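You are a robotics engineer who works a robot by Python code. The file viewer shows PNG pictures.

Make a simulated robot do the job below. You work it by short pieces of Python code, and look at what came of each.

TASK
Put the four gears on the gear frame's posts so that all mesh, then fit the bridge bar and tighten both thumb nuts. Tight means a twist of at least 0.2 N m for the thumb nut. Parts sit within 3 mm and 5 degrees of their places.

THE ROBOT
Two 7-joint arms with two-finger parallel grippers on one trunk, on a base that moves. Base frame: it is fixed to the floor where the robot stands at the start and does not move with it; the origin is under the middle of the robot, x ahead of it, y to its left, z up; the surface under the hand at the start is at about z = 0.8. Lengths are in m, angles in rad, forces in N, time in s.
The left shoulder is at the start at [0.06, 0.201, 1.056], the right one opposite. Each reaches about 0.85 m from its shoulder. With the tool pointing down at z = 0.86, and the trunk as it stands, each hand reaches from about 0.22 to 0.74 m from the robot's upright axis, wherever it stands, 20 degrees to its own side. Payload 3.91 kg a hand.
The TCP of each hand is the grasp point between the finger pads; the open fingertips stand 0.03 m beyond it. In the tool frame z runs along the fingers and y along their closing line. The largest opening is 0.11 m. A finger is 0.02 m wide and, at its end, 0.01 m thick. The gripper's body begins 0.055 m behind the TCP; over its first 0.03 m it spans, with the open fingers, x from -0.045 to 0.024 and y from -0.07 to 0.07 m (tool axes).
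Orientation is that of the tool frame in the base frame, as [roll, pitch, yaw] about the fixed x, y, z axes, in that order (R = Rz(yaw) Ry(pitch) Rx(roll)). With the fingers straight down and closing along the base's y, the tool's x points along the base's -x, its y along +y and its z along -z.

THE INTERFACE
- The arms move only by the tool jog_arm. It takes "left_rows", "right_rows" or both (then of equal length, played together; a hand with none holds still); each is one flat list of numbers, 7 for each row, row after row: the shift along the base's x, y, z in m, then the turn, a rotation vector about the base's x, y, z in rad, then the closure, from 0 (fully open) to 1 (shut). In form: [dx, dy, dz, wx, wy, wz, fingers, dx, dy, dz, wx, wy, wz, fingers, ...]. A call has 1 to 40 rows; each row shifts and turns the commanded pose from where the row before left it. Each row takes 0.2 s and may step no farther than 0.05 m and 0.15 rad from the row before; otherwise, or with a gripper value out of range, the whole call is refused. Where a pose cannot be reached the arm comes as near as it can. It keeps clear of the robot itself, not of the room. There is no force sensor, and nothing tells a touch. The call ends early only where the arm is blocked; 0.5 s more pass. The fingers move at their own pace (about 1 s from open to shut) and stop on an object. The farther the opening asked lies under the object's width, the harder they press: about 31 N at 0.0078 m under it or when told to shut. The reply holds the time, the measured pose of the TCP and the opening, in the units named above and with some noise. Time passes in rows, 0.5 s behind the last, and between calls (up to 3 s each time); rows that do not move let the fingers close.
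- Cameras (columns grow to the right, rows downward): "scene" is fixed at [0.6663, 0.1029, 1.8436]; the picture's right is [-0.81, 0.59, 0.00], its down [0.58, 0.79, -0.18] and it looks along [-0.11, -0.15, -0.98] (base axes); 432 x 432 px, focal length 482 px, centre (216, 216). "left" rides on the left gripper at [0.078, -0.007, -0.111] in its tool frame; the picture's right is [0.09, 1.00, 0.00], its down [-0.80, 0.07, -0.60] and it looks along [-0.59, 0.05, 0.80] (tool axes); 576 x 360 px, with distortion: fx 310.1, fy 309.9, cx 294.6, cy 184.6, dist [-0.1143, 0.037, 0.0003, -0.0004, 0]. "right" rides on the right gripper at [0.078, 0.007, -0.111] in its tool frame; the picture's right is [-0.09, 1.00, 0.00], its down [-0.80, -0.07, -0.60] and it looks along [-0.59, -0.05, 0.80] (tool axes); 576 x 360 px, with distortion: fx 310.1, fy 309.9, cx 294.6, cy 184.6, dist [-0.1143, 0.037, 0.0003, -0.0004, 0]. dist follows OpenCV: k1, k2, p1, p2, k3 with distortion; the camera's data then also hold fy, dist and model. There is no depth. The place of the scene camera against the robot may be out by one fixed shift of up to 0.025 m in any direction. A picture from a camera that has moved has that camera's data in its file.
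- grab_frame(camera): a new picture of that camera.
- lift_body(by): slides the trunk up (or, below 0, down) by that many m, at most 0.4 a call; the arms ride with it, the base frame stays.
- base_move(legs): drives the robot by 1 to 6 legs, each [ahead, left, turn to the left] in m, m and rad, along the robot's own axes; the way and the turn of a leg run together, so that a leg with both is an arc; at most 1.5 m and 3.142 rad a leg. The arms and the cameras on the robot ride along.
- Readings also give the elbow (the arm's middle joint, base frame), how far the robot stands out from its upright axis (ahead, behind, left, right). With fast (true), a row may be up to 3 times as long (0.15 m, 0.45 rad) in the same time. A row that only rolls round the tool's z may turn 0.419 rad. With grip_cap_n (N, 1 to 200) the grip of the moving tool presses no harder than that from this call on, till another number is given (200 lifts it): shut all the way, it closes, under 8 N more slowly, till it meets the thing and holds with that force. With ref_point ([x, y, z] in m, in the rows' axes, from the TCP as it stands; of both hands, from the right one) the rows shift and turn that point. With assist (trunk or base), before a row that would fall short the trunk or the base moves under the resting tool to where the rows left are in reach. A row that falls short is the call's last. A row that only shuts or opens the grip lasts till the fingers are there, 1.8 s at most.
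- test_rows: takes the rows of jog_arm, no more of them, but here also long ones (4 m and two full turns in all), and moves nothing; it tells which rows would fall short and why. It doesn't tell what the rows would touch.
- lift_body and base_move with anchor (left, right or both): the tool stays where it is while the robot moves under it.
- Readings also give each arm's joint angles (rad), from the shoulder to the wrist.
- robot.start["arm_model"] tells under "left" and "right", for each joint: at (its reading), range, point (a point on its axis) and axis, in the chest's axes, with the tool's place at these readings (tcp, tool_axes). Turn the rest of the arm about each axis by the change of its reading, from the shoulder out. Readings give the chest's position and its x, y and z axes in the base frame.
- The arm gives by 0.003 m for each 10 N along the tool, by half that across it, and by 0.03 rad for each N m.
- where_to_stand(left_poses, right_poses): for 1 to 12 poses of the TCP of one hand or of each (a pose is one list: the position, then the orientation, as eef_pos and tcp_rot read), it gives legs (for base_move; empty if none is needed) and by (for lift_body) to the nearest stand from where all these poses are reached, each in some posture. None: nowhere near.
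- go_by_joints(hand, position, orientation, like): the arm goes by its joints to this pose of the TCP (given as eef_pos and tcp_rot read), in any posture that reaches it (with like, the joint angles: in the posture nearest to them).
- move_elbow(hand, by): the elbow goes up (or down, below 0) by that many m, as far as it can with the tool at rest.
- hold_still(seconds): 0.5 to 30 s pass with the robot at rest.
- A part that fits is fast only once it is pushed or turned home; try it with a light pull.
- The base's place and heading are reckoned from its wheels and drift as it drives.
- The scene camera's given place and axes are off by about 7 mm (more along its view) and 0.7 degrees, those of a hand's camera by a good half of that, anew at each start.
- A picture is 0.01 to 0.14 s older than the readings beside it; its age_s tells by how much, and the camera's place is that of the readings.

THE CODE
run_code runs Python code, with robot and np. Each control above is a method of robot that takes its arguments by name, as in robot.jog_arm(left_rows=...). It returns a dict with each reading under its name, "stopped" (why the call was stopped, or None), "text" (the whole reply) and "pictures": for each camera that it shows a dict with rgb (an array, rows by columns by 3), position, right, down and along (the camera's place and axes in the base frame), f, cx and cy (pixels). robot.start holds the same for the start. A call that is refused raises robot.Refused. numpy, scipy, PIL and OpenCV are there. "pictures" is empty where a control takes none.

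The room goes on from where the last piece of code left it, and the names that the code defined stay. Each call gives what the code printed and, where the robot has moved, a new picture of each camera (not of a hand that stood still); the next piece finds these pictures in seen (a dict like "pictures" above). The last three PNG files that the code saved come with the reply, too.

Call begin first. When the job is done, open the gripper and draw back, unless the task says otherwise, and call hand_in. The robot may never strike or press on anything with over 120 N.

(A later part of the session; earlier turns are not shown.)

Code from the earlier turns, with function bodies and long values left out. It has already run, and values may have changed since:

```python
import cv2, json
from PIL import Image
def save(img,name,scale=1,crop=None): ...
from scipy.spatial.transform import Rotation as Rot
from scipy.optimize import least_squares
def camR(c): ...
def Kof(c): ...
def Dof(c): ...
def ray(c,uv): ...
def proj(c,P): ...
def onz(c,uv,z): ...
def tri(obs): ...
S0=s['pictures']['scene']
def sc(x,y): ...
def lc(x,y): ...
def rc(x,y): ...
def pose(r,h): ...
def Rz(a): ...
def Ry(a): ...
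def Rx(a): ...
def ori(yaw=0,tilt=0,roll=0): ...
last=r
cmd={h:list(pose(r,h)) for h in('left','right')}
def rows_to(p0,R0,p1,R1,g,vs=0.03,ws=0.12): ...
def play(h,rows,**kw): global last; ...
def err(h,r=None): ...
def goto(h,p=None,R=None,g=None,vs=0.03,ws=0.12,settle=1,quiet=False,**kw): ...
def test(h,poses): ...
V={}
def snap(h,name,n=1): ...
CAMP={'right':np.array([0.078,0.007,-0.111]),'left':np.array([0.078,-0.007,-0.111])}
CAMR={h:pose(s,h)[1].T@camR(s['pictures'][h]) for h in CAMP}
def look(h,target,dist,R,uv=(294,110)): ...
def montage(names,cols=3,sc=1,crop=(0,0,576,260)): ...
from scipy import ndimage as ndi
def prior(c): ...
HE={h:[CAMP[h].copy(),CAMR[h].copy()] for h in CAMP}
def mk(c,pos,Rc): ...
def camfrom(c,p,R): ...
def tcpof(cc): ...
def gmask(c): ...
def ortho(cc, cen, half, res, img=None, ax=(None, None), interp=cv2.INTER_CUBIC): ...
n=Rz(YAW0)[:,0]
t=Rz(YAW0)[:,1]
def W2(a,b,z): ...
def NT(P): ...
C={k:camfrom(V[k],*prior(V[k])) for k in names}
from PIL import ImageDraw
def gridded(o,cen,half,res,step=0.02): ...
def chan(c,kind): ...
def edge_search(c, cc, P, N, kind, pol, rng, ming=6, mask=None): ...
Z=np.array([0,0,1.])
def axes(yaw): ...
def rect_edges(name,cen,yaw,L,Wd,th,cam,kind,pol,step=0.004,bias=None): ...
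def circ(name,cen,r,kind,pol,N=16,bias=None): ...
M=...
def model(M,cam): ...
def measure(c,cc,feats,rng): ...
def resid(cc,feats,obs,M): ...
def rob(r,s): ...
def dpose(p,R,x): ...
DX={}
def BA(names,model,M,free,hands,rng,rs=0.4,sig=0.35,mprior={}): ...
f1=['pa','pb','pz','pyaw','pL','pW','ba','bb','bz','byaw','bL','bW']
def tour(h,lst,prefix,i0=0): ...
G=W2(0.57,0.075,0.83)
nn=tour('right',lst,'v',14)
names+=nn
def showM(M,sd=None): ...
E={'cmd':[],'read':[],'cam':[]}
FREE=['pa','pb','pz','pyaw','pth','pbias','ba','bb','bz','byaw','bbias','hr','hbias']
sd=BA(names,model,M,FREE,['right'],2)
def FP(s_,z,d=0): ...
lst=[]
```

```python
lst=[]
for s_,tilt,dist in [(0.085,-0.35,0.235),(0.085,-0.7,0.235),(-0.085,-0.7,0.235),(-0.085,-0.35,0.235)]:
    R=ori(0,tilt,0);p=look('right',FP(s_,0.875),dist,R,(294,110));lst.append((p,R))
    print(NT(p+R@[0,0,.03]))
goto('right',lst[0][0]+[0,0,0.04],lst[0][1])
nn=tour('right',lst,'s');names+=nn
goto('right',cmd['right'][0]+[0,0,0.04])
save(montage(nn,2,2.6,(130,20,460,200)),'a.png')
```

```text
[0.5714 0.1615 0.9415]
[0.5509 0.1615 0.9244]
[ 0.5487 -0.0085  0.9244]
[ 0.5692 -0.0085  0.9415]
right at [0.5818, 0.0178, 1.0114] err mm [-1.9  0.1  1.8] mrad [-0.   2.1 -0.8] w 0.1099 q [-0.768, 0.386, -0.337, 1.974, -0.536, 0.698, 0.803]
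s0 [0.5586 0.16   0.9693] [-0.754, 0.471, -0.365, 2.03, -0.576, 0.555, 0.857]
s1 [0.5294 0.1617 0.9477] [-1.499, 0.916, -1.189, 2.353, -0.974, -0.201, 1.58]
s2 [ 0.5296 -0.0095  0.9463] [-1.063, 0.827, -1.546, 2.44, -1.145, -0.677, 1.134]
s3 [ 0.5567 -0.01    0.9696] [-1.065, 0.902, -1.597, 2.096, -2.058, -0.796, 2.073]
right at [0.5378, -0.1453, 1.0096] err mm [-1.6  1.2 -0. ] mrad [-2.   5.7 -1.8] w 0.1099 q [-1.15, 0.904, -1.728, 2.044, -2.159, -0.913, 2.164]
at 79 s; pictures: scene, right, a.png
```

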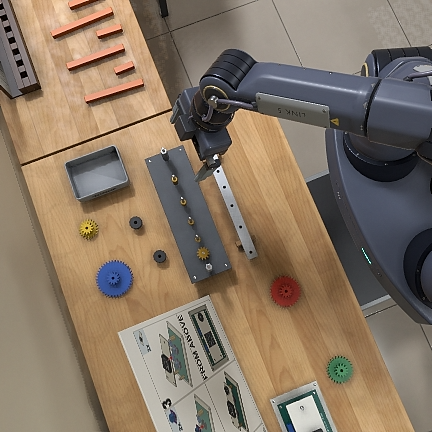

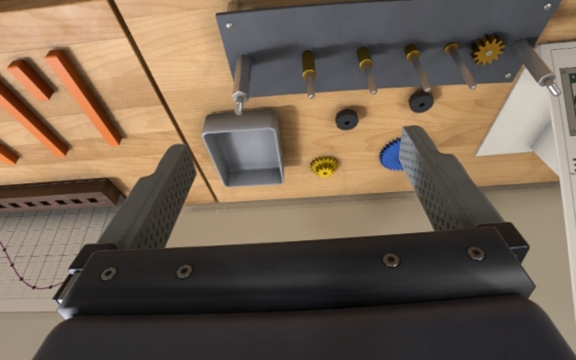

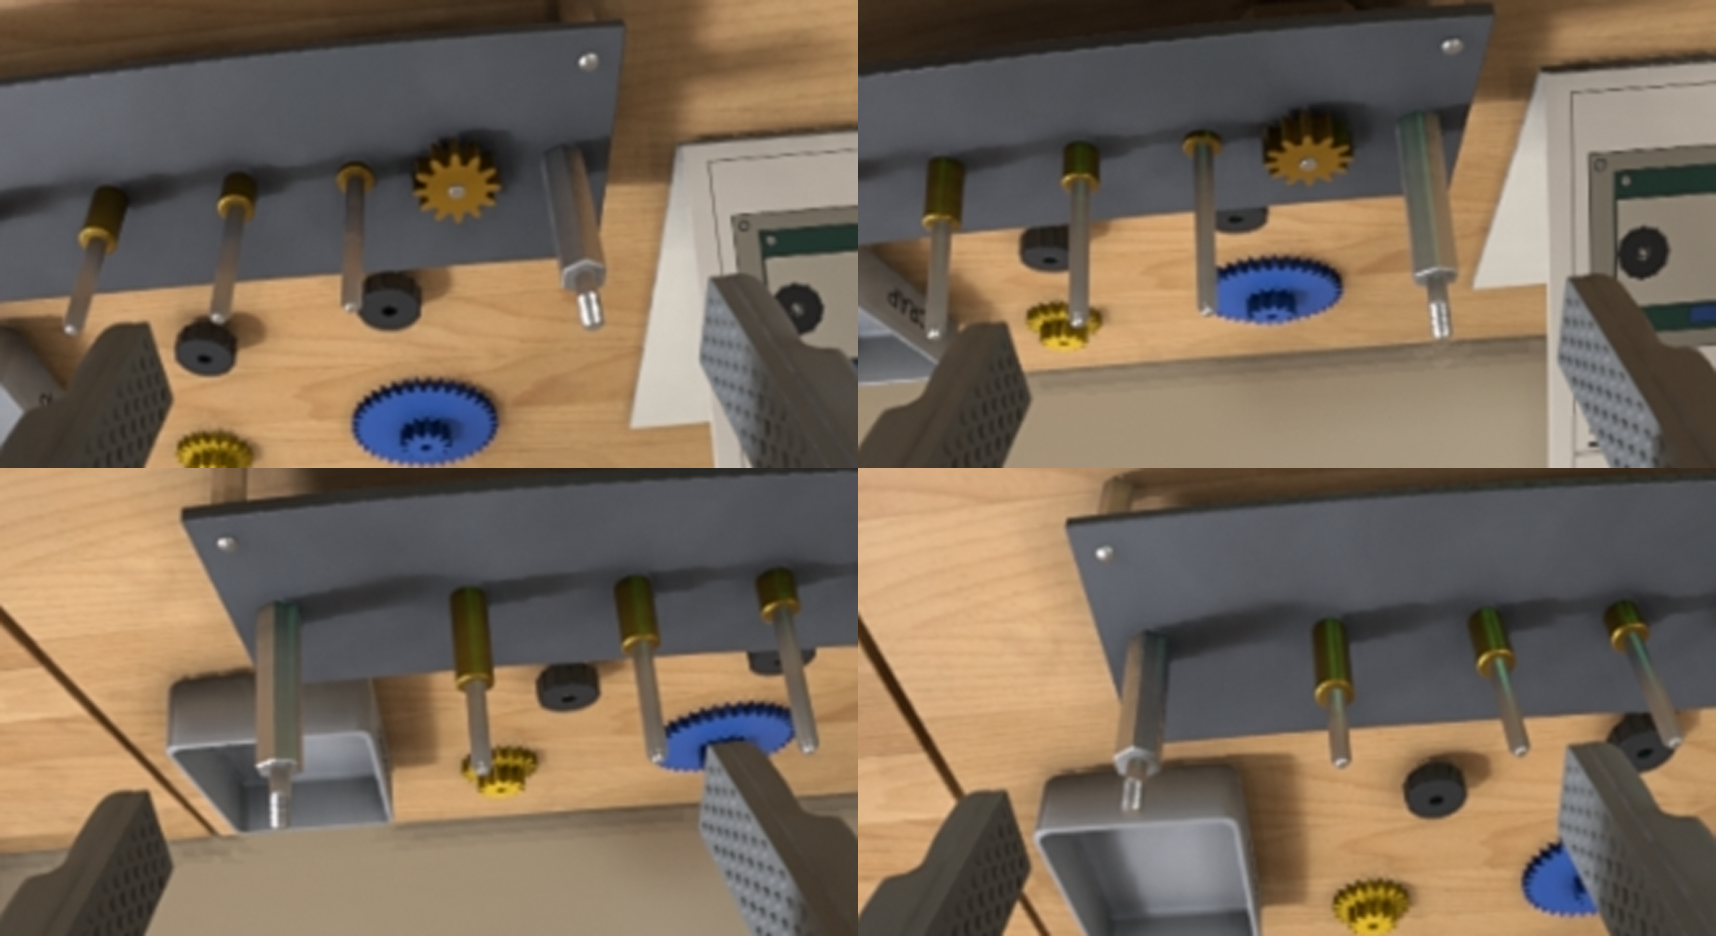

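```python
print(NT(last['right_elbow']),last['chest position'])
goto('right',cmd['right'][0]+[0,0,0.12])
print(NT(last['right_elbow']))
def gbj(h,p,R,like):
    global last
    r=robot.go_by_joints(hand=h,position=[float(x) for x in p],orientation=[float(x) for x in Rot.from_matrix(R).as_euler('xyz')],like=like)
    last=r;cmd[h]=[np.array(p,float),R]
    print(r['stopped'],err(h),r[h+'_joint angles'],NT(r[h+'_elbow']))
    if r['stopped']: cmd[h]=list(pose(r,h))
    return r
QR=[-0.154, 0.183, 0.222, 1.576, -0.365, 1.525, 0.417]
r=gbj('right',W2(0.54,0.03,1.15),ori(),QR)
```

```text
[0.2931 0.1969 1.3369] [0.181, 0.2037, 1.0558]
right at [0.5395, -0.146, 1.1297] err mm [0.1 0.5 0.1] mrad [-2.   5.7 -1.8] w 0.1099 q [-1.276, 0.885, -1.991, 1.785, -2.358, -1.257, 2.354]
[0.2589 0.2026 1.3436]
None (array([-0.2348,  0.4308, -0.7   ]), array([ 2.5138, -0.6346,  5.4073])) [-0.133, 0.175, 0.141, 1.548, -0.361, 1.522, 0.309] [ 0.2434 -0.0671  1.3714]
at 85 s; pictures: scene, right
```

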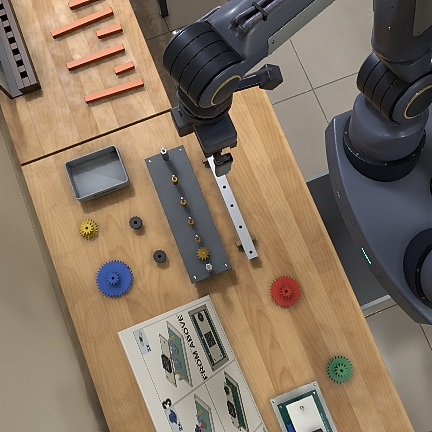

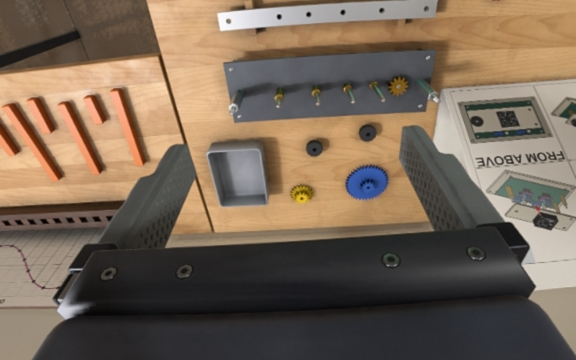

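```python
BA(names,model,M,FREE,['right'],3,rs=.7);sd=BA(names,model,M,FREE,['right'],2);showM(M,sd[1]);print(np.array([DX[k] for k in nn]).round(1),HE['right'][0])
def vplane(cc,cen,half,res,u=None,marks=True):
    u=-axes(M['pyaw'])[1] if u is None else u
    a=np.arange(-round(half[0]/res),round(half[0]/res)+1)*res; v=np.arange(-round(half[1]/res),round(half[1]/res)+1)*res
    U,W=np.meshgrid(a,v);P=np.array(cen)+U[...,None]*u-W[...,None]*Z
    uv=proj(cc,P.reshape(-1,3)).reshape(U.shape+(2,)).astype(np.float32)
    o=cv2.remap(cc['rgb'],uv[...,0],uv[...,1],cv2.INTER_CUBIC)
    if marks:
        im=Image.fromarray(o);d=ImageDraw.Draw(im)
        for z in np.arange(np.ceil((cen[2]-half[1])*100)/100,cen[2]+half[1],0.01):
            y=(len(v)-1)/2-(z-cen[2])/res;d.text((2,y-11),'%d'%round(z*1000),fill=(255,0,255))
            for x in range(0,len(a),12): d.line([x,y,x+1,y],fill=(255,0,255))
        o=np.array(im)
    return o
ims=[]
for k,s_ in [('s1',0.07),('s2',-0.07)]:
    o=vplane(C[k],FP(s_,0.868),(0.075,0.05),0.000125)
    for q in (.128,.094,.062,.024,-.02,-.07,-.128):
        x=int(round(600-(q-s_)/0.000125))
        if 0<x<1200: o[::6,x]=(0,255,255)
    ims.append(o)
save(np.vstack(ims),'a.png')
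```

```text
n 8143 median |r| 0.106 >0.7: 0.032
n 8167 median |r| 0.105 >0.7: 0.021
pa 608.42±0.16, pb 74.77±0.17, pz 834.58±0.33, pyaw -13.75±0.95, pL 288.00, pW 90.00, pth 2.24±0.10, pbias 0.31±0.17, ba 513.65±0.16, bb 74.92±0.18, bz 823.75±0.32, byaw -13.91±0.95, bL 282.00, bW 22.00, bbias 0.17±0.07, hr 3.51±0.05, hbias -0.44±0.48, h0 -128.00, h1 -62.00, h2 -24.00, h3 20.00, h4 70.00, h5 128.00
[[-0.8  0.  -0.1 -0.5 -0.1 -0.2]
 [-0.   0.4 -0.1  0.2  2.2  0.8]
 [ 0.8 -0.3  0.4 -0.   2.4  0.9]
 [-0.5  0.5 -0.3  1.4  0.2 -1.4]] [ 0.0828  0.0075 -0.1121]
at 85 s; pictures: a.png
```

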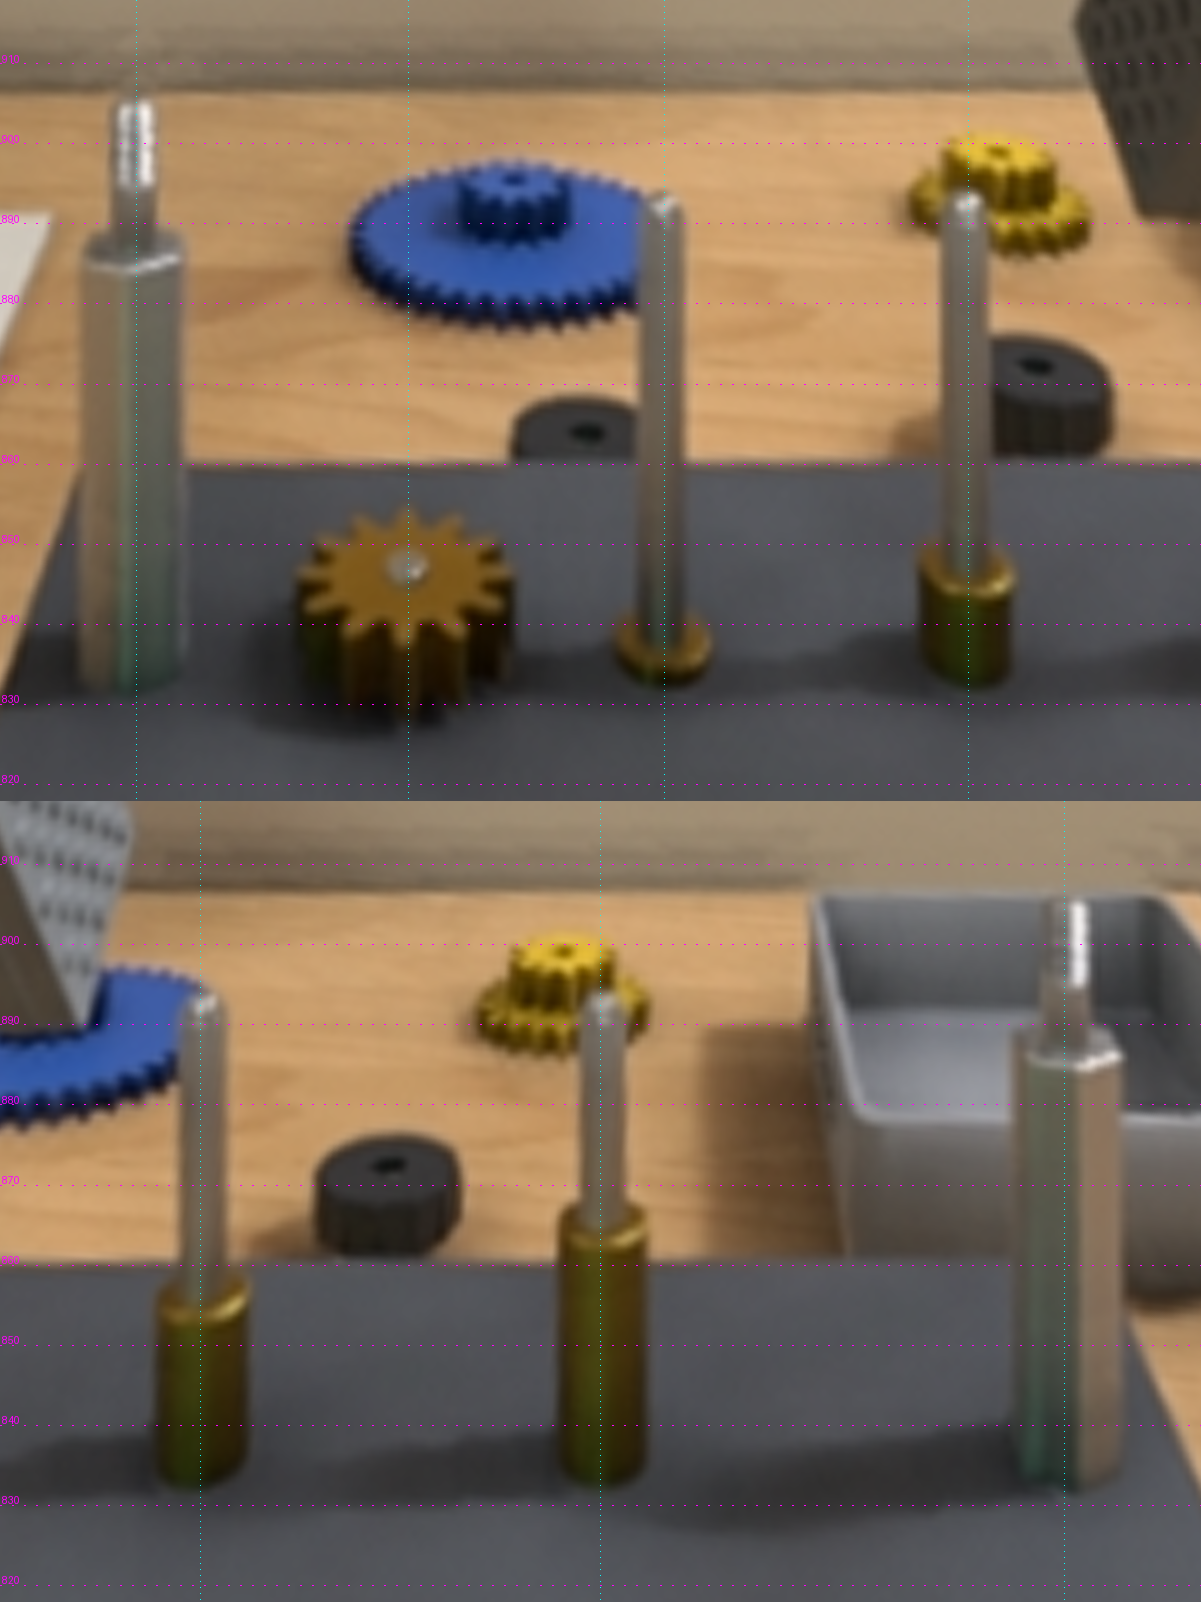

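```python
POST={'studL':.128,'pin':.094,'p1':.062,'p2':.024,'p3':-.020,'p4':-.070,'studR':-.128}
COL={'p1':.8365,'p2':.8465,'p3':.8565,'p4':.8665}
def findhole(P0,ks,kind='gray',r=0.0033):
    P=np.array(P0)
    for it in range(3):
        obs=[]
        for k in ks:
            cc=C[k];uv=proj(cc,P)
            if not(6<uv[0]<570 and 6<uv[1]<350) or not gmask(V[k])[int(uv[1]),int(uv[0])]: continue
            res=0.0002;o=ortho(cc,P,0.008,res).astype(np.float32).max(2)
            g=ndi.gaussian_filter(o,7)-ndi.gaussian_filter(o,18);g[:15]=g[-15:]=0;g[:,:15]=g[:,-15:]=0
            i,j=np.unravel_index(np.argmin(g),g.shape)
            obs.append((cc,proj(cc,P-(j-40)*res*t-(i-40)*res*n)))
        P,e=tri(obs);e=np.linalg.norm(e,axis=1);P,e=tri([o for o,x in zip(obs,e) if x<max(1.,2*np.median(e))])
    return P,len(e),np.abs(e).mean().round(2)
GP={}
for nm,k,uv,z in [('yellow','v13',(512,141),.818),('blue','v13',(512,24),.818),('nutL','v13',(406,37),.818),('nutR','v27',(232,186),.818),('red','v27',(498,103),.818)]:
    P,cnt,e=findhole(onz(C[k],np.array(uv,float),z),names);GP[nm]=P;print(nm,NT(P),cnt,e)
GP['green']=onz(C['v15'],np.array([(903-461)/.8,9/.8]),.818);print(NT(GP['green']))
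lst=[]
for nm,yaw,tilt in [('blue',0,0),('yellow',0,0),('yellow',-1.57,0),('yellow',-1.57,0.35),('blue',-1.57,0.35),('blue',-1.57,0)]:
    R=ori(yaw,tilt);p=look('right',GP[nm],0.24,R,(294,95));lst.append((p,R));print(nm,NT(p),test('right',[(p,R)]))
```

```text
yellow [0.8217 0.0205 0.8175] 13 0.15
blue [0.8065 0.1427 0.8173] 7 0.11
nutL [0.6985 0.1365 0.8155] 21 0.11
nutR [0.7203 0.0486 0.8156] 21 0.1
red [0.4783 0.3066 0.8181] 5 0.09
[0.4428 0.4854 0.818 ]
blue [0.8017 0.1437 0.9314] every row is in reach
yellow [0.8168 0.0216 0.9316] every row is in reach
yellow [0.8227 0.0254 0.9316] every row is in reach
yellow [ 0.8227 -0.014   0.9263] right hand would fall short: row 1 (row 1: joint 4 at its end (1 is at the shoulder); short by 0.005 m and 0.017 rad; the last pose is in reach with the trunk moved by 0.05 m; with assist the robot looks for a place from which the rows are in reach)
blue [0.8076 0.1082 0.9262] every row is in reach
blue [0.8075 0.1476 0.9314] every row is in reach
at 85 s; pictures: scene
```

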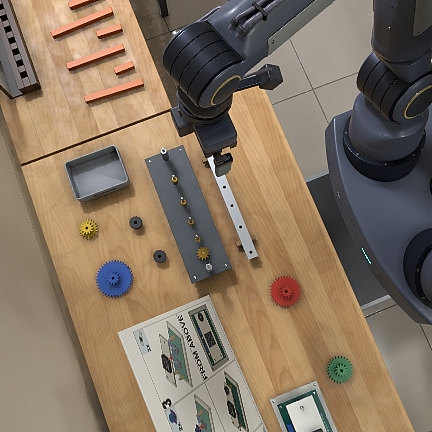

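```python
c=snap('right','w0',3);C['w0']=camfrom(c,*prior(c))
save(np.hstack([cv2.resize(V['w0']['rgb'][60:260,380:576],None,fx=4,fy=4,interpolation=cv2.INTER_CUBIC),cv2.resize(V['v14']['rgb'][0:200,380:576],None,fx=4,fy=4,interpolation=cv2.INTER_CUBIC)]),'a.png')
for z in (0.8,0.85,0.9,0.95,1.0): print(z,NT(onz(S0,np.array([118,332.]),z)),NT(onz(S0,np.array([208,295.]),z)))
print('tray',[NT(tri([(S0,sc(*a)),(C['w0'],np.array(b,float))])[0]) for a,b in [((305,250),(260,143)),((118,320),(267,203))]])
```

```text
0.8 [0.8331 0.2399 0.8   ] [0.6284 0.2392 0.8   ]
0.85 [0.8229 0.241  0.85  ] [0.628  0.2404 0.85  ]
0.9 [0.8127 0.2422 0.9   ] [0.6276 0.2416 0.9   ]
0.95 [0.8025 0.2434 0.95  ] [0.6272 0.2428 0.95  ]
1.0 [0.7923 0.2446 1.    ] [0.6268 0.2441 1.    ]
tray [array([ 0.7027, -0.0476,  0.8141]), array([ 0.8077, -0.0449,  0.8402])]
at 85 s; pictures: a.png
```

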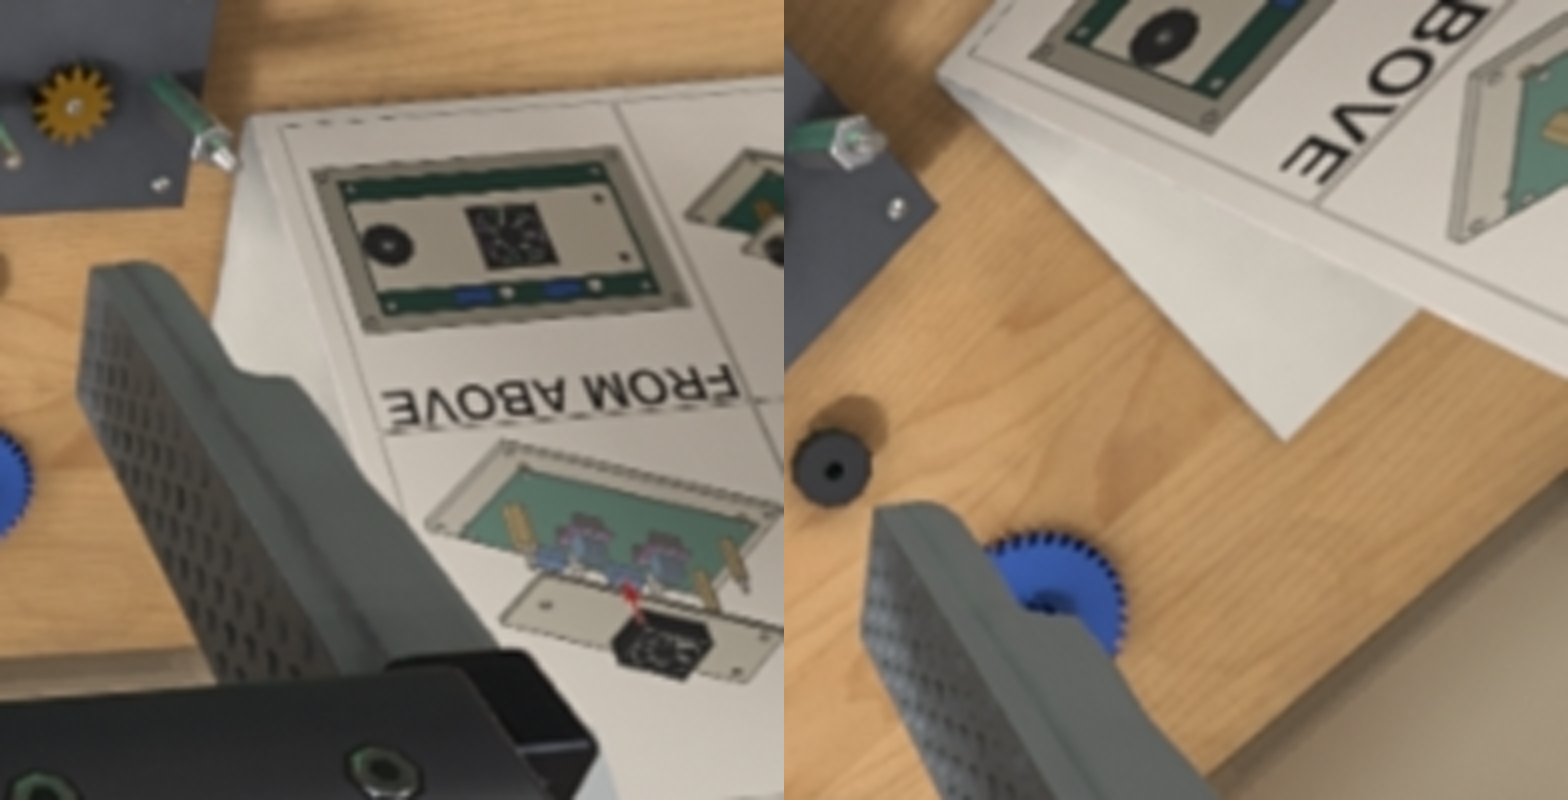

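```python
print(NT(onz(C['v14'],np.array([380+(1285-784)/4,440/4]),.8)),NT(onz(C['v14'],np.array([417.75,18.75]),.8)))
def onb(c,uv,b):
    d=ray(c,np.array(uv,float));return c['position']+d*(b-c['position']@t)/(d@t)
for k,uv in [('v14',(417.75,18.75)),('v14',(539,77)),('v14',(575,93)),('w0',(380+245/4,60+115/4)),('w0',(380+420/4,60+520/4)),('w0',(380+490/4,60+640/4))]:
    print(k,NT(onb(C[k],uv,.24)),NT(onb(C[k],uv,.235)))
```

```text
[0.8274 0.2577 0.8   ] [0.6349 0.2524 0.8   ]
v14 [0.6247 0.24   0.8454] [0.6206 0.235  0.8638]
v14 [0.7027 0.24   0.9897] [0.6951 0.235  1.0015]
v14 [0.7156 0.24   1.0192] [0.7074 0.235  1.0297]
w0 [0.6238 0.24   0.8256] [0.6197 0.235  0.8364]
w0 [0.6857 0.24   0.9893] [0.68  0.235 0.996]
w0 [0.6925 0.24   1.0328] [0.6867 0.235  1.0384]
at 85 s; pictures: none, as the robot has not moved
```

```python
lst=[]
for nm,yaw,tilt,d in [('yellow',0,0,.25),('yellow',-1.0,0,.22),('yellow',0.8,0,.22),('yellow',1.57,0,.22),('blue',1.57,0,.22),('blue',0.9,0,.22),('nutL',0.9,0,.25),('nutR',0,0.2,.25)]:
    R=ori(yaw,tilt);p=look('right',GP[nm],d,R,(294,85));lst.append((p,R));print(nm,NT(p))
goto('right',lst[0][0]+[0,0,0.06]-0.02*n,lst[0][1])
ng=tour('right',lst,'g')
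goto('right',W2(0.68,0.05,1.02),ori())
save(montage(ng,4,3,(224,25,364,145)),'a.png')
```

```text
yellow [0.8203 0.0213 0.9434]
yellow [0.8259 0.0136 0.915 ]
yellow [0.8275 0.0262 0.915 ]
yellow [0.8219 0.0287 0.915 ]
blue [0.8067 0.1508 0.9148]
blue [0.8117 0.149  0.9148]
nutL [0.6971 0.1359 0.9414]
nutR [0.744  0.0493 0.9393]
right at [0.7809, -0.1773, 1.0036] err mm [0.2 0.1 0.2] mrad [ 0.6 -0.1  6.4] w 0.1099 q [-0.03, 1.114, 0.117, 0.457, -0.454, 1.599, 0.072]
g0 [0.8204 0.0197 0.9417] [-0.002, 1.262, 0.106, 0.335, -0.452, 1.557, 0.042]
g1 [0.8258 0.0138 0.9145] [0.01, 1.34, 0.03, 0.25, -0.379, 1.553, 1.007]
g2 [0.8281 0.0265 0.9148] [-0.003, 1.384, 0.099, 0.178, -0.449, 1.592, -0.785]
g3 [0.8227 0.0288 0.915 ] [0.007, 1.306, 0.141, 0.346, -0.489, 1.517, -1.503]
g4 [0.8071 0.1513 0.9145] [-0.154, 1.335, 0.211, 0.429, -0.55, 1.482, -1.274]
g5 [0.8107 0.1483 0.9144] [-0.166, 1.361, 0.145, 0.367, -0.483, 1.501, -0.641]
g6 [0.6966 0.1358 0.9404] [-0.154, 0.881, 0.133, 1.248, -0.485, 1.154, -0.424]
g7 [0.7436 0.0483 0.9375] [-0.073, 1.082, -0.045, 0.761, -0.291, 1.522, 0.127]
right at [0.6705, -0.1207, 1.0213] err mm [-0.7 -0.9  1.3] mrad [-3.5  0.9  1.4] w 0.1099 q [-0.147, 0.658, -0.023, 1.271, -0.353, 1.278, 0.243]
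at 108 s; pictures: scene, right, a.png
```

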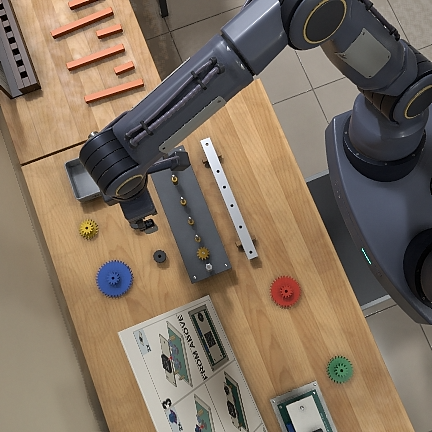

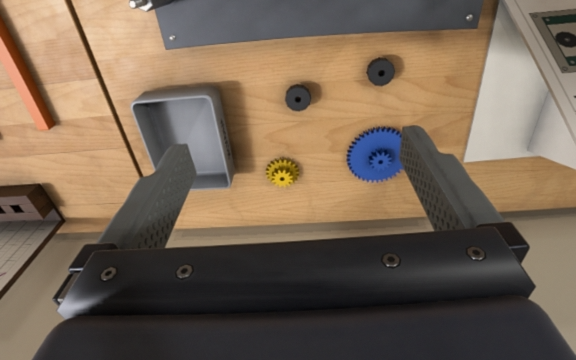

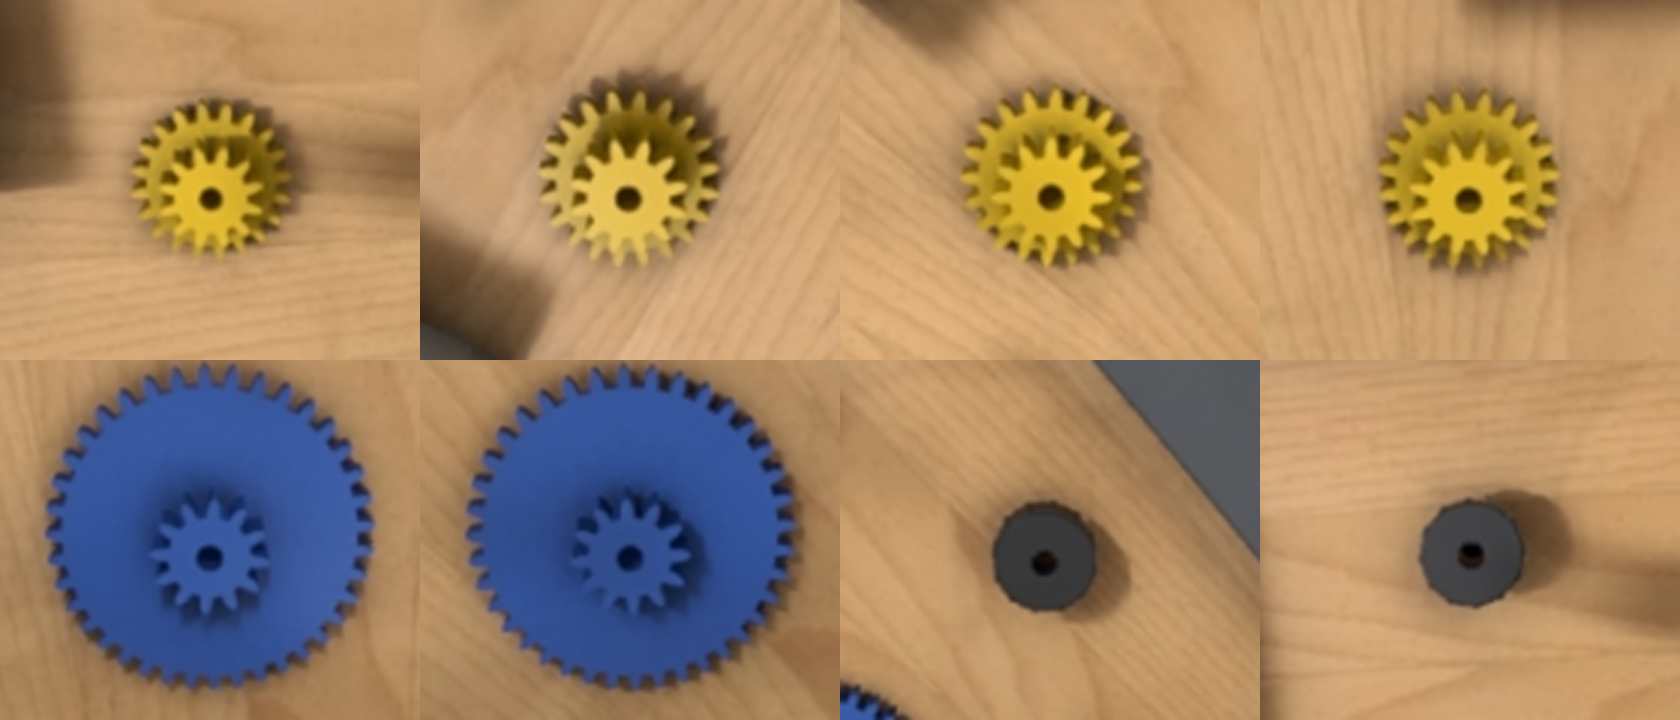

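```python
for k in ng+['w0']: C[k]=camfrom(V[k],*prior(V[k]))
def ring(c,cc,cen,r,kind,N=720):
    an=np.arange(N)*2*np.pi/N
    P=np.array(cen)+r*(np.cos(an)[:,None]*n+np.sin(an)[:,None]*t)
    uv=proj(cc,P)
    return an,ndi.map_coordinates(chan(c,kind),[uv[:,1],uv[:,0]],order=3,prefilter=False,mode='nearest'),uv
def holecen(c,cc,P,kind,r=0.0032,it=3):
    P=np.array(P,float)
    for i in range(it):
        f=circ('h',P,r,kind,1,36)[0]
        ok,uv,nv,g=edge_search(c,cc,f[1],(f[2],f[3]),kind,1,3 if i==0 else 2,mask=np.ones(c['rgb'].shape[:2]))
        X=onz(cc,uv[ok],P[2])[:,:2]
        sol=least_squares(lambda x:(np.linalg.norm(X-x[:2],axis=1)-x[2])*1000,[P[0],P[1],r],loss='soft_l1',f_scale=.1).x
        P[:2]=sol[:2];r=sol[2]
    return P,r
def spec(c,cc,cen,r,kind,Ns):
    an,v,_=ring(c,cc,cen,r,kind);F=np.array([(v*np.exp(1j*N*an)).mean() for N in Ns]);i=np.argmax(abs(F))
    return Ns[i],round(abs(F[i]),1),round(np.degrees(np.angle(F[i])/Ns[i]),2)
ims=[]
for nm,kind,ks,rw in [('yellow','r',['g0','g1','g2','g3'],.0205),('blue','b',['g4','g5'],.0385)]:
    for k in ks:
        P,r=holecen(V[k],C[k],np.r_[GP[nm][:2],.818],kind)
        print(nm,k,NT(P),round(r*1000,2),spec(V[k],C[k],P,.0125,kind,list(range(8,20))),[(z,spec(V[k],C[k],np.r_[P[:2],z],rw,'rb',list(range(14,50)))) for z in(.804,.806,.808)])
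        if k in('g0','g2','g4'):
            for z in (.818,.806):
                o=ortho(C[k],np.r_[P[:2],z],0.042,0.00016);cx=o.shape[0]//2
                for rr in([.014] if z>.81 else [rw+.0015]): 
                    for a in np.arange(0,6.28,.03): o[int(round(cx+rr/.00016*np.sin(a))),int(round(cx+rr/.00016*np.cos(a)))]=(255,0,0)
                ims.append(o)
save(np.vstack([np.hstack(ims[0::2]),np.hstack(ims[1::2])]),'a.png')
```

```text
yellow g0 [0.8216 0.0202 0.818 ] 2.93 (12, np.float64(23.3), np.float64(10.89)) [(0.804, (20, np.float64(11.4), np.float64(1.98))), (0.806, (20, np.float64(13.3), np.float64(1.95))), (0.808, (20, np.float64(11.8), np.float64(1.91)))]
yellow g1 [0.8212 0.0205 0.818 ] 2.98 (12, np.float64(24.6), np.float64(11.24)) [(0.804, (20, np.float64(10.5), np.float64(1.73))), (0.806, (20, np.float64(12.4), np.float64(1.91))), (0.808, (20, np.float64(10.9), np.float64(2.03)))]
yellow g2 [0.8208 0.0205 0.818 ] 2.99 (12, np.float64(24.7), np.float64(11.17)) [(0.804, (20, np.float64(15.4), np.float64(1.84))), (0.806, (20, np.float64(17.8), np.float64(1.87))), (0.808, (20, np.float64(15.7), np.float64(1.97)))]
yellow g3 [0.8218 0.0203 0.818 ] 3.03 (12, np.float64(24.5), np.float64(11.05)) [(0.804, (20, np.float64(14.5), np.float64(1.94))), (0.806, (20, np.float64(16.6), np.float64(1.91))), (0.808, (20, np.float64(14.0), np.float64(1.9)))]
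blue g4 [0.8061 0.1424 0.818 ] 3.0 (12, np.float64(17.4), np.float64(-9.68)) [(0.804, (38, np.float64(21.5), np.float64(-3.5))), (0.806, (38, np.float64(23.7), np.float64(-3.5))), (0.808, (38, np.float64(19.2), np.float64(-3.51)))]
blue g5 [0.8053 0.1421 0.818 ] 2.96 (12, np.float64(16.6), np.float64(-9.24)) [(0.804, (38, np.float64(20.3), np.float64(-3.56))), (0.806, (38, np.float64(23.0), np.float64(-3.6))), (0.808, (38, np.float64(19.1), np.float64(-3.64)))]
at 108 s; pictures: a.png
```

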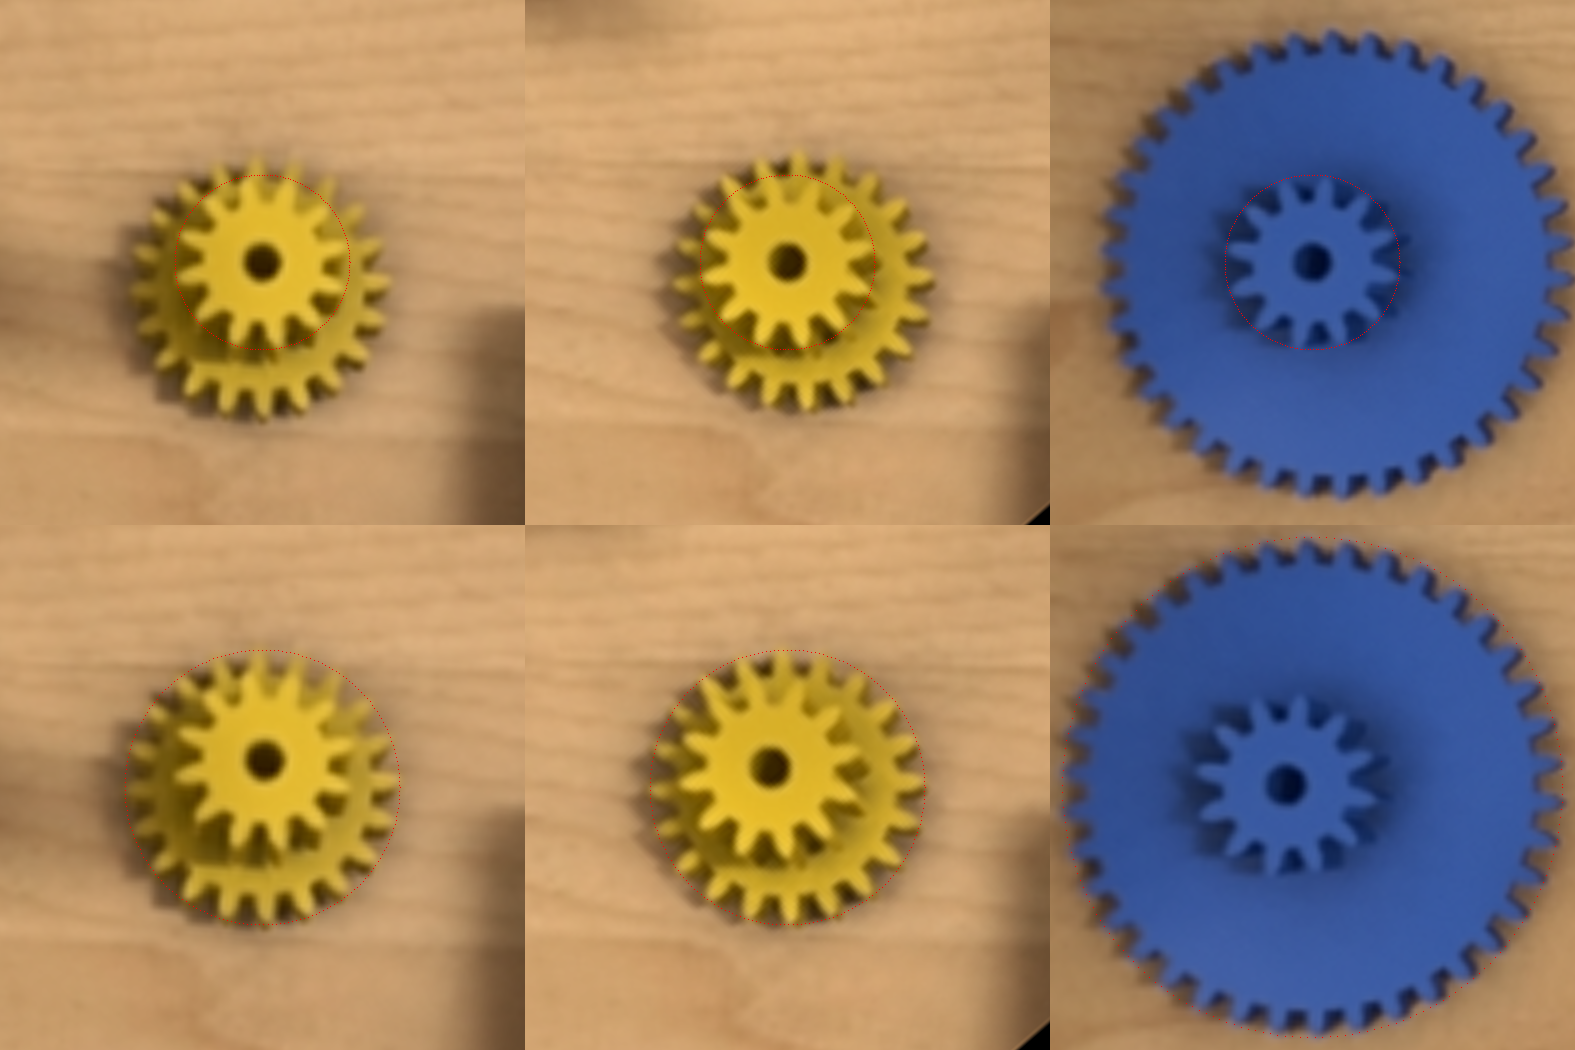

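```python
def setgrip(h,w=None,g=None,cap=None,extra=1):
    g=1-w/0.11 if g is None else g
    kw={} if cap is None else {'grip_cap_n':cap}
    r=play(h,[[0]*6+[g]]*(1+extra),**kw);print(h,'width',r[h+'_gripper_width'],r['stopped']);return r
goto('right',W2(0.40,0.05,1.0),ori())
ims=[]
for w in(0.11,0.06,0.028,0.0):
    setgrip('right',w);c=snap('right','f%d'%round(w*1000),3)
    cc=mk(c,*HE['right']);o=cv2.resize(c['rgb'],None,fx=5,fy=5,interpolation=cv2.INTER_CUBIC)
    for sg in(-1,1):
        for x in(-.01,.01):
            for y in(0,.01):
                for z in(.03,):
                    uv=proj(cc,[x,sg*(c['w']/2+y),z]);cv2.circle(o,tuple(np.round((uv+.5)*5-.5).astype(int)),2,(255,0,0),-1)
    ims.append(o[550:1000,750:2300])
save(np.vstack(ims[:3]),'a.png');save(ims[3],'b.png')
```

```text
right at [0.4012, -0.0505, 0.9998] err mm [ 1.3  0.  -0.2] mrad [-3.5  0.9  1.4] w 0.1099 q [-0.264, -0.038, 0.003, 2.314, -0.408, 1.002, 0.511]
right width 0.1099 None
right width 0.0601 None
right width 0.0281 None
right width 0.0 None
at 115 s; pictures: scene, right, a.png, b.png
```

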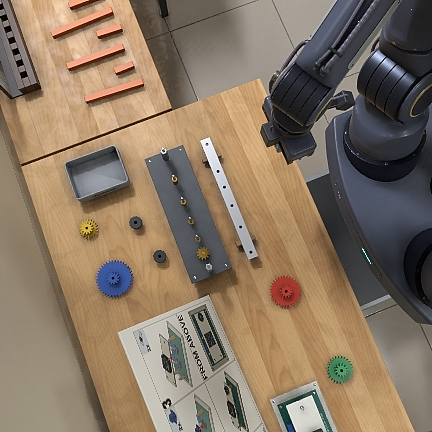

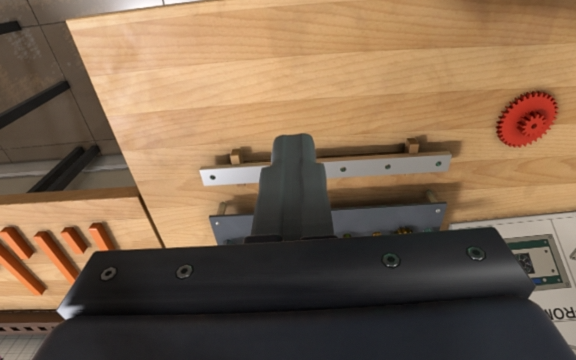

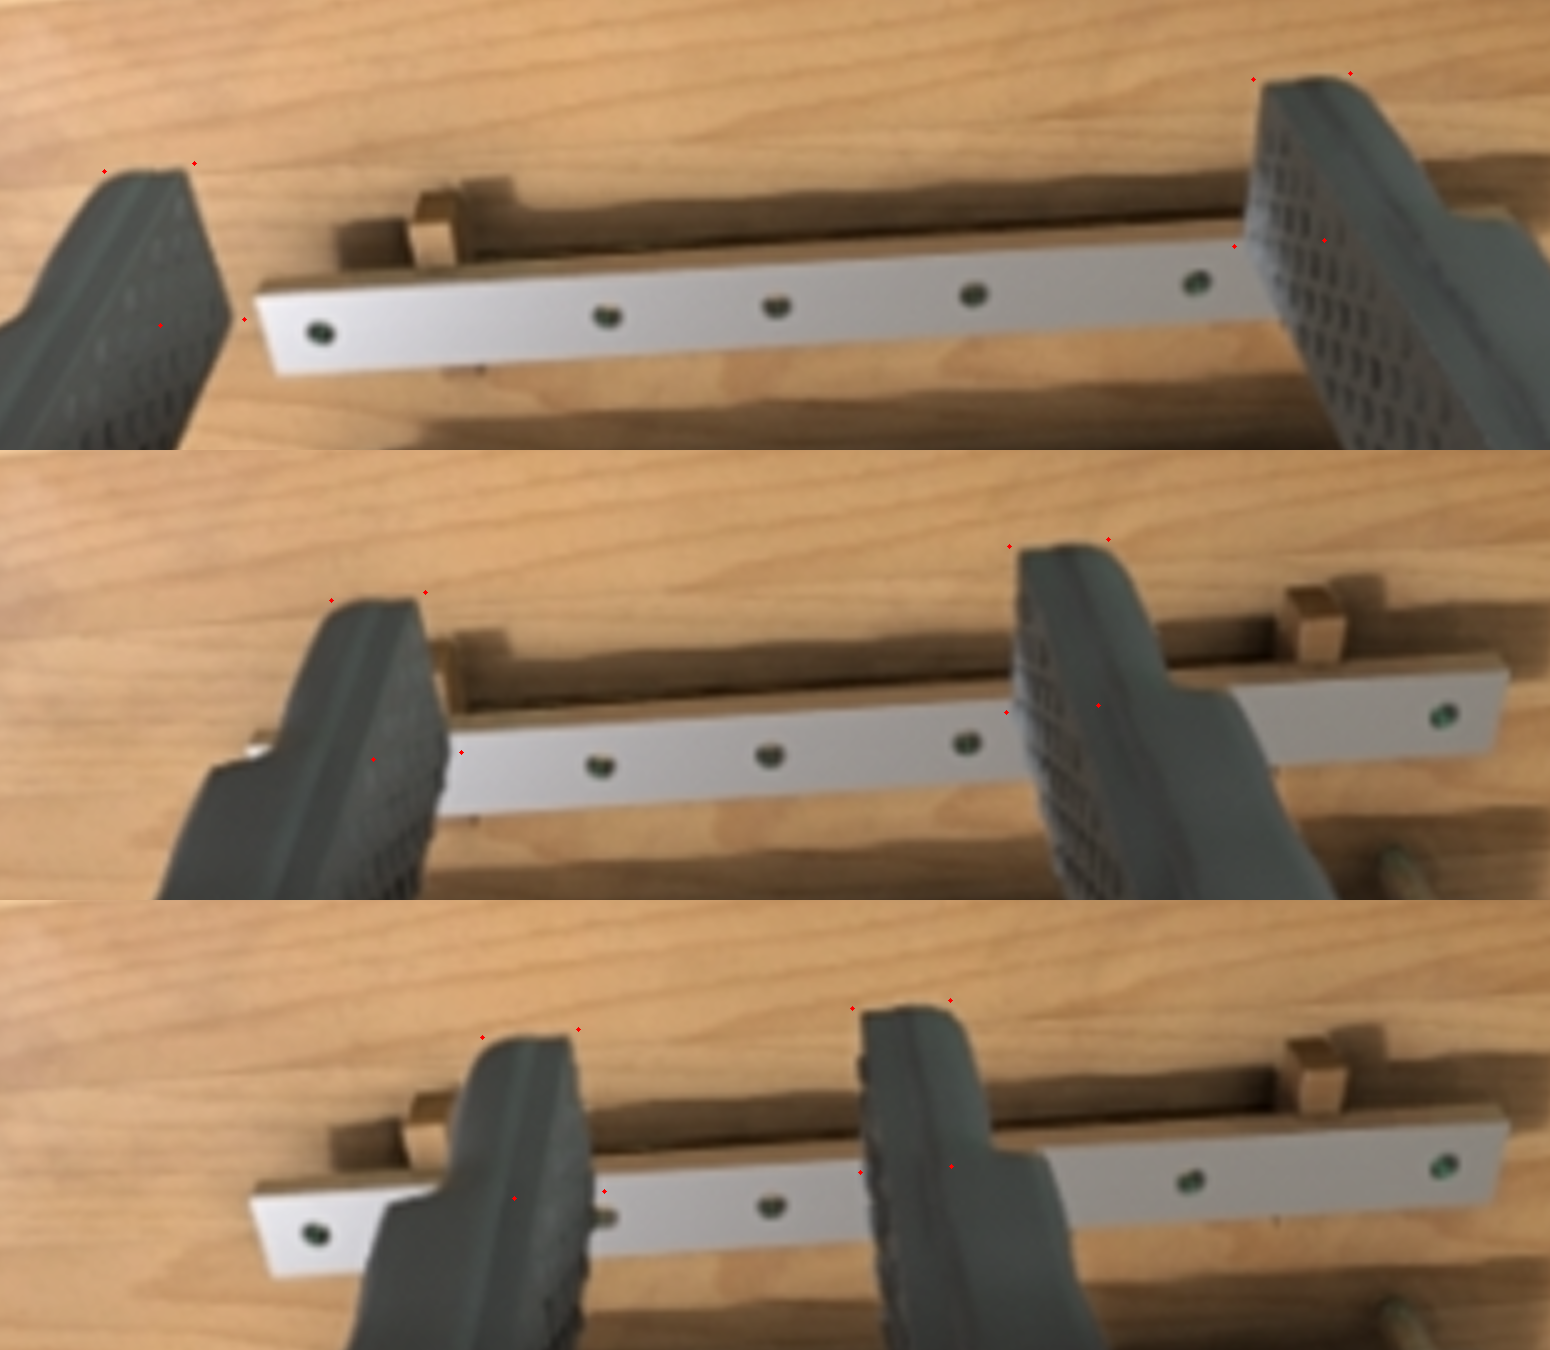

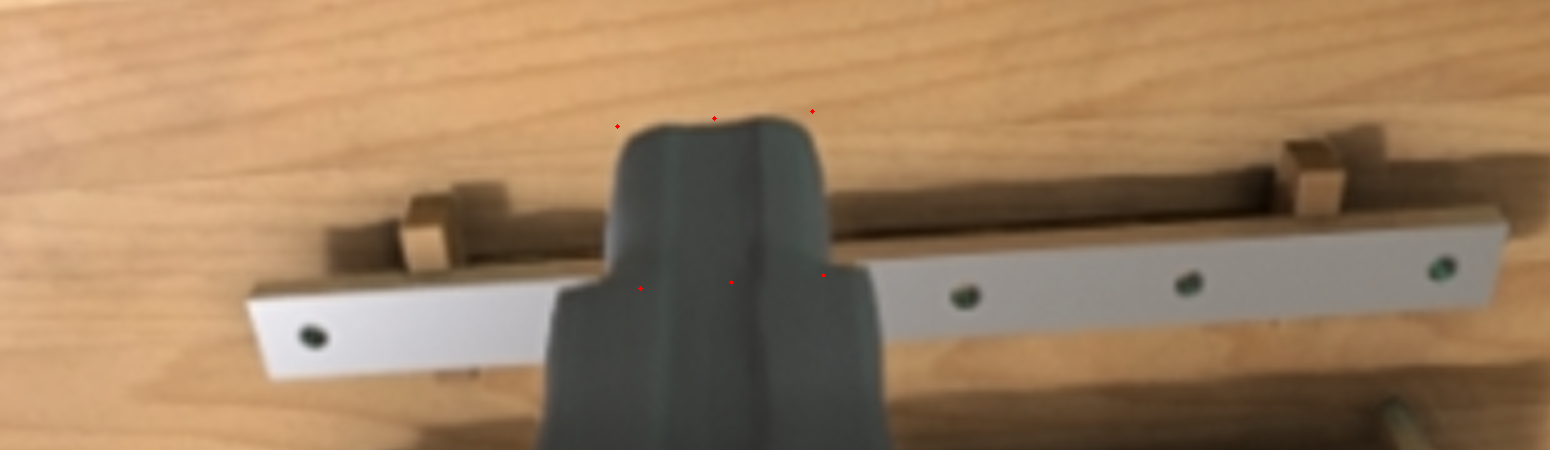

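```python
for k in ['v8','v9','v10','v16','v25','v27','s0']:
    print(k,spec(V[k],C[k],FP(.094,.8465),.0125,'rb',[11,12,13]),end='; ')
GEAR={'yellow':dict(N=20,kind='rb',hk='r',post='p1'),'green':dict(N=26,kind='gr',hk='g',post='p2'),'red':dict(N=32,kind='rg',hk='r',post='p3'),'blue':dict(N=38,kind='br',hk='b',post='p4')}
GP['yellow']=W2(.8214,.0204,.818)
setgrip('right',0.05)
R=ori(np.radians(-33.9))
print(test('right',[(GP['yellow']+[0,0,.15]-.03*n,R),(GP['yellow']+[0,0,.07],R),(GP['yellow']+[0,0,.02],R)]))
goto('right',W2(.6,.02,1.0),R);goto('right',GP['yellow']+[0,0,.15]-.03*n,R)
goto('right',GP['yellow']+[0,0,.065],R,vs=.02,settle=3)
def gearlook(name,key,ztop,guess=None):
    c=snap('right',key,3);cc=camfrom(c,*prior(c));C[key]=cc;G=GEAR[name]
    P,r=holecen(c,cc,np.r_[(GP[name] if guess is None else guess)[:2],ztop],G['hk'])
    p,R=tcpof(cc)
    print(name,'hole',NT(P),'r',round(r*1000,2),'in tool',np.round(R.T@(P-p)*1000,2),'tcp',NT(p),'pinion',spec(c,cc,P,.0125,G['hk'],[12]),'wheel',spec(c,cc,P-[0,0,.012],G['N']/1000+.0005,G['kind'],[G['N']]))
    return P,p,R
P,p,R=gearlook('yellow','y0',.818)
```

```text
v8 (12, np.float64(6.4), np.float64(-1.18)); v9 (12, np.float64(8.2), np.float64(-0.89)); v10 (12, np.float64(12.2), np.float64(-0.82)); v16 (12, np.float64(13.3), np.float64(-0.92)); v25 (12, np.float64(5.7), np.float64(-0.9)); v27 (12, np.float64(5.7), np.float64(-0.95)); s0 (12, np.float64(11.4), np.float64(-0.69)); right width 0.0503 None
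every row is in reach
right at [0.5846, -0.1311, 0.9998] err mm [-1.7 -2.  -0.2] mrad [-1.1 -0.2  2.1] w 0.0503 q [-0.164, 0.445, -0.124, 1.655, -0.337, 1.086, 0.808]
right at [0.7724, -0.1761, 0.9666] err mm [ 0.6 -0.1 -1.4] mrad [-1.8 -1.   4.1] w 0.0503 q [-0.065, 1.079, -0.101, 0.634, -0.264, 1.44, 0.642]
right at [0.8006, -0.1828, 0.8828] err mm [-0.3  0.7 -0.2] mrad [-1.8 -1.   4.1] w 0.0503 q [-0.005, 1.314, -0.101, 0.412, -0.257, 1.412, 0.611]
yellow hole [0.8213 0.0211 0.818 ] r 2.98 in tool [-0.22  0.41 64.67] tcp [0.8208 0.0209 0.8827] pinion (12, np.float64(18.5), np.float64(10.96)) wheel (20, np.float64(12.9), np.float64(2.0))
at 122 s; pictures: scene, right
```

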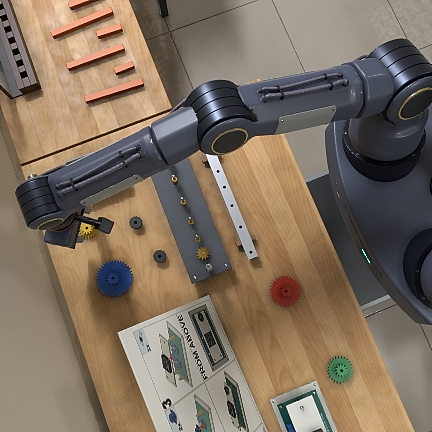

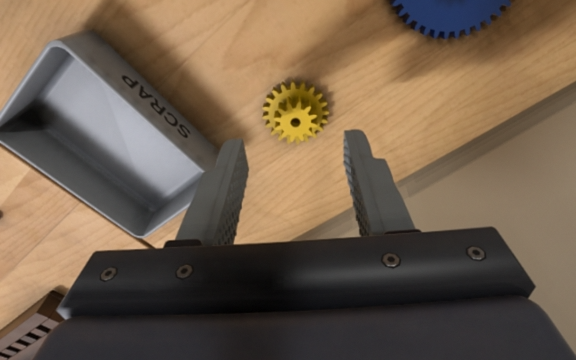

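```python
setgrip('right',0.04)
goto('right',cmd['right'][0]+[0,0,-.030],vs=.015,settle=2)
P,p,R=gearlook('yellow','y1',.818)
d=P-p;d[2]=0
goto('right',np.r_[(cmd['right'][0]+d)[:2],.8385],vs=.007,settle=3)
P,p,R=gearlook('yellow','y2',.818)
save(V['y2']['rgb'],'a.png',5,(214,80,374,220))
```

```text
right width 0.0403 None
right at [0.8009, -0.1851, 0.8522] err mm [-0.  -1.6 -0.8] mrad [-1.1  1.2  4.1] w 0.0403 q [0.01, 1.358, -0.103, 0.412, -0.255, 1.365, 0.611]
yellow hole [0.8211 0.0208 0.818 ] r 3.05 in tool [ 0.93  0.69 34.37] tcp [0.8215 0.0197 0.8524] pinion (12, np.float64(10.8), np.float64(10.9)) wheel (20, np.float64(9.4), np.float64(1.88))
right at [0.8009, -0.1826, 0.8366] err mm [ 0.1 -0.3 -1.9] mrad [-1.1  1.2  4.1] w 0.0403 q [0.017, 1.381, -0.105, 0.412, -0.255, 1.342, 0.611]
yellow hole [0.8209 0.0211 0.818 ] r 3.07 in tool [ 0.05 -0.43 19.7 ] tcp [0.8212 0.0214 0.8377] pinion (12, np.float64(11.8), np.float64(10.19)) wheel (20, np.float64(7.4), np.float64(1.74))
at 125 s; pictures: scene, right, a.png
```

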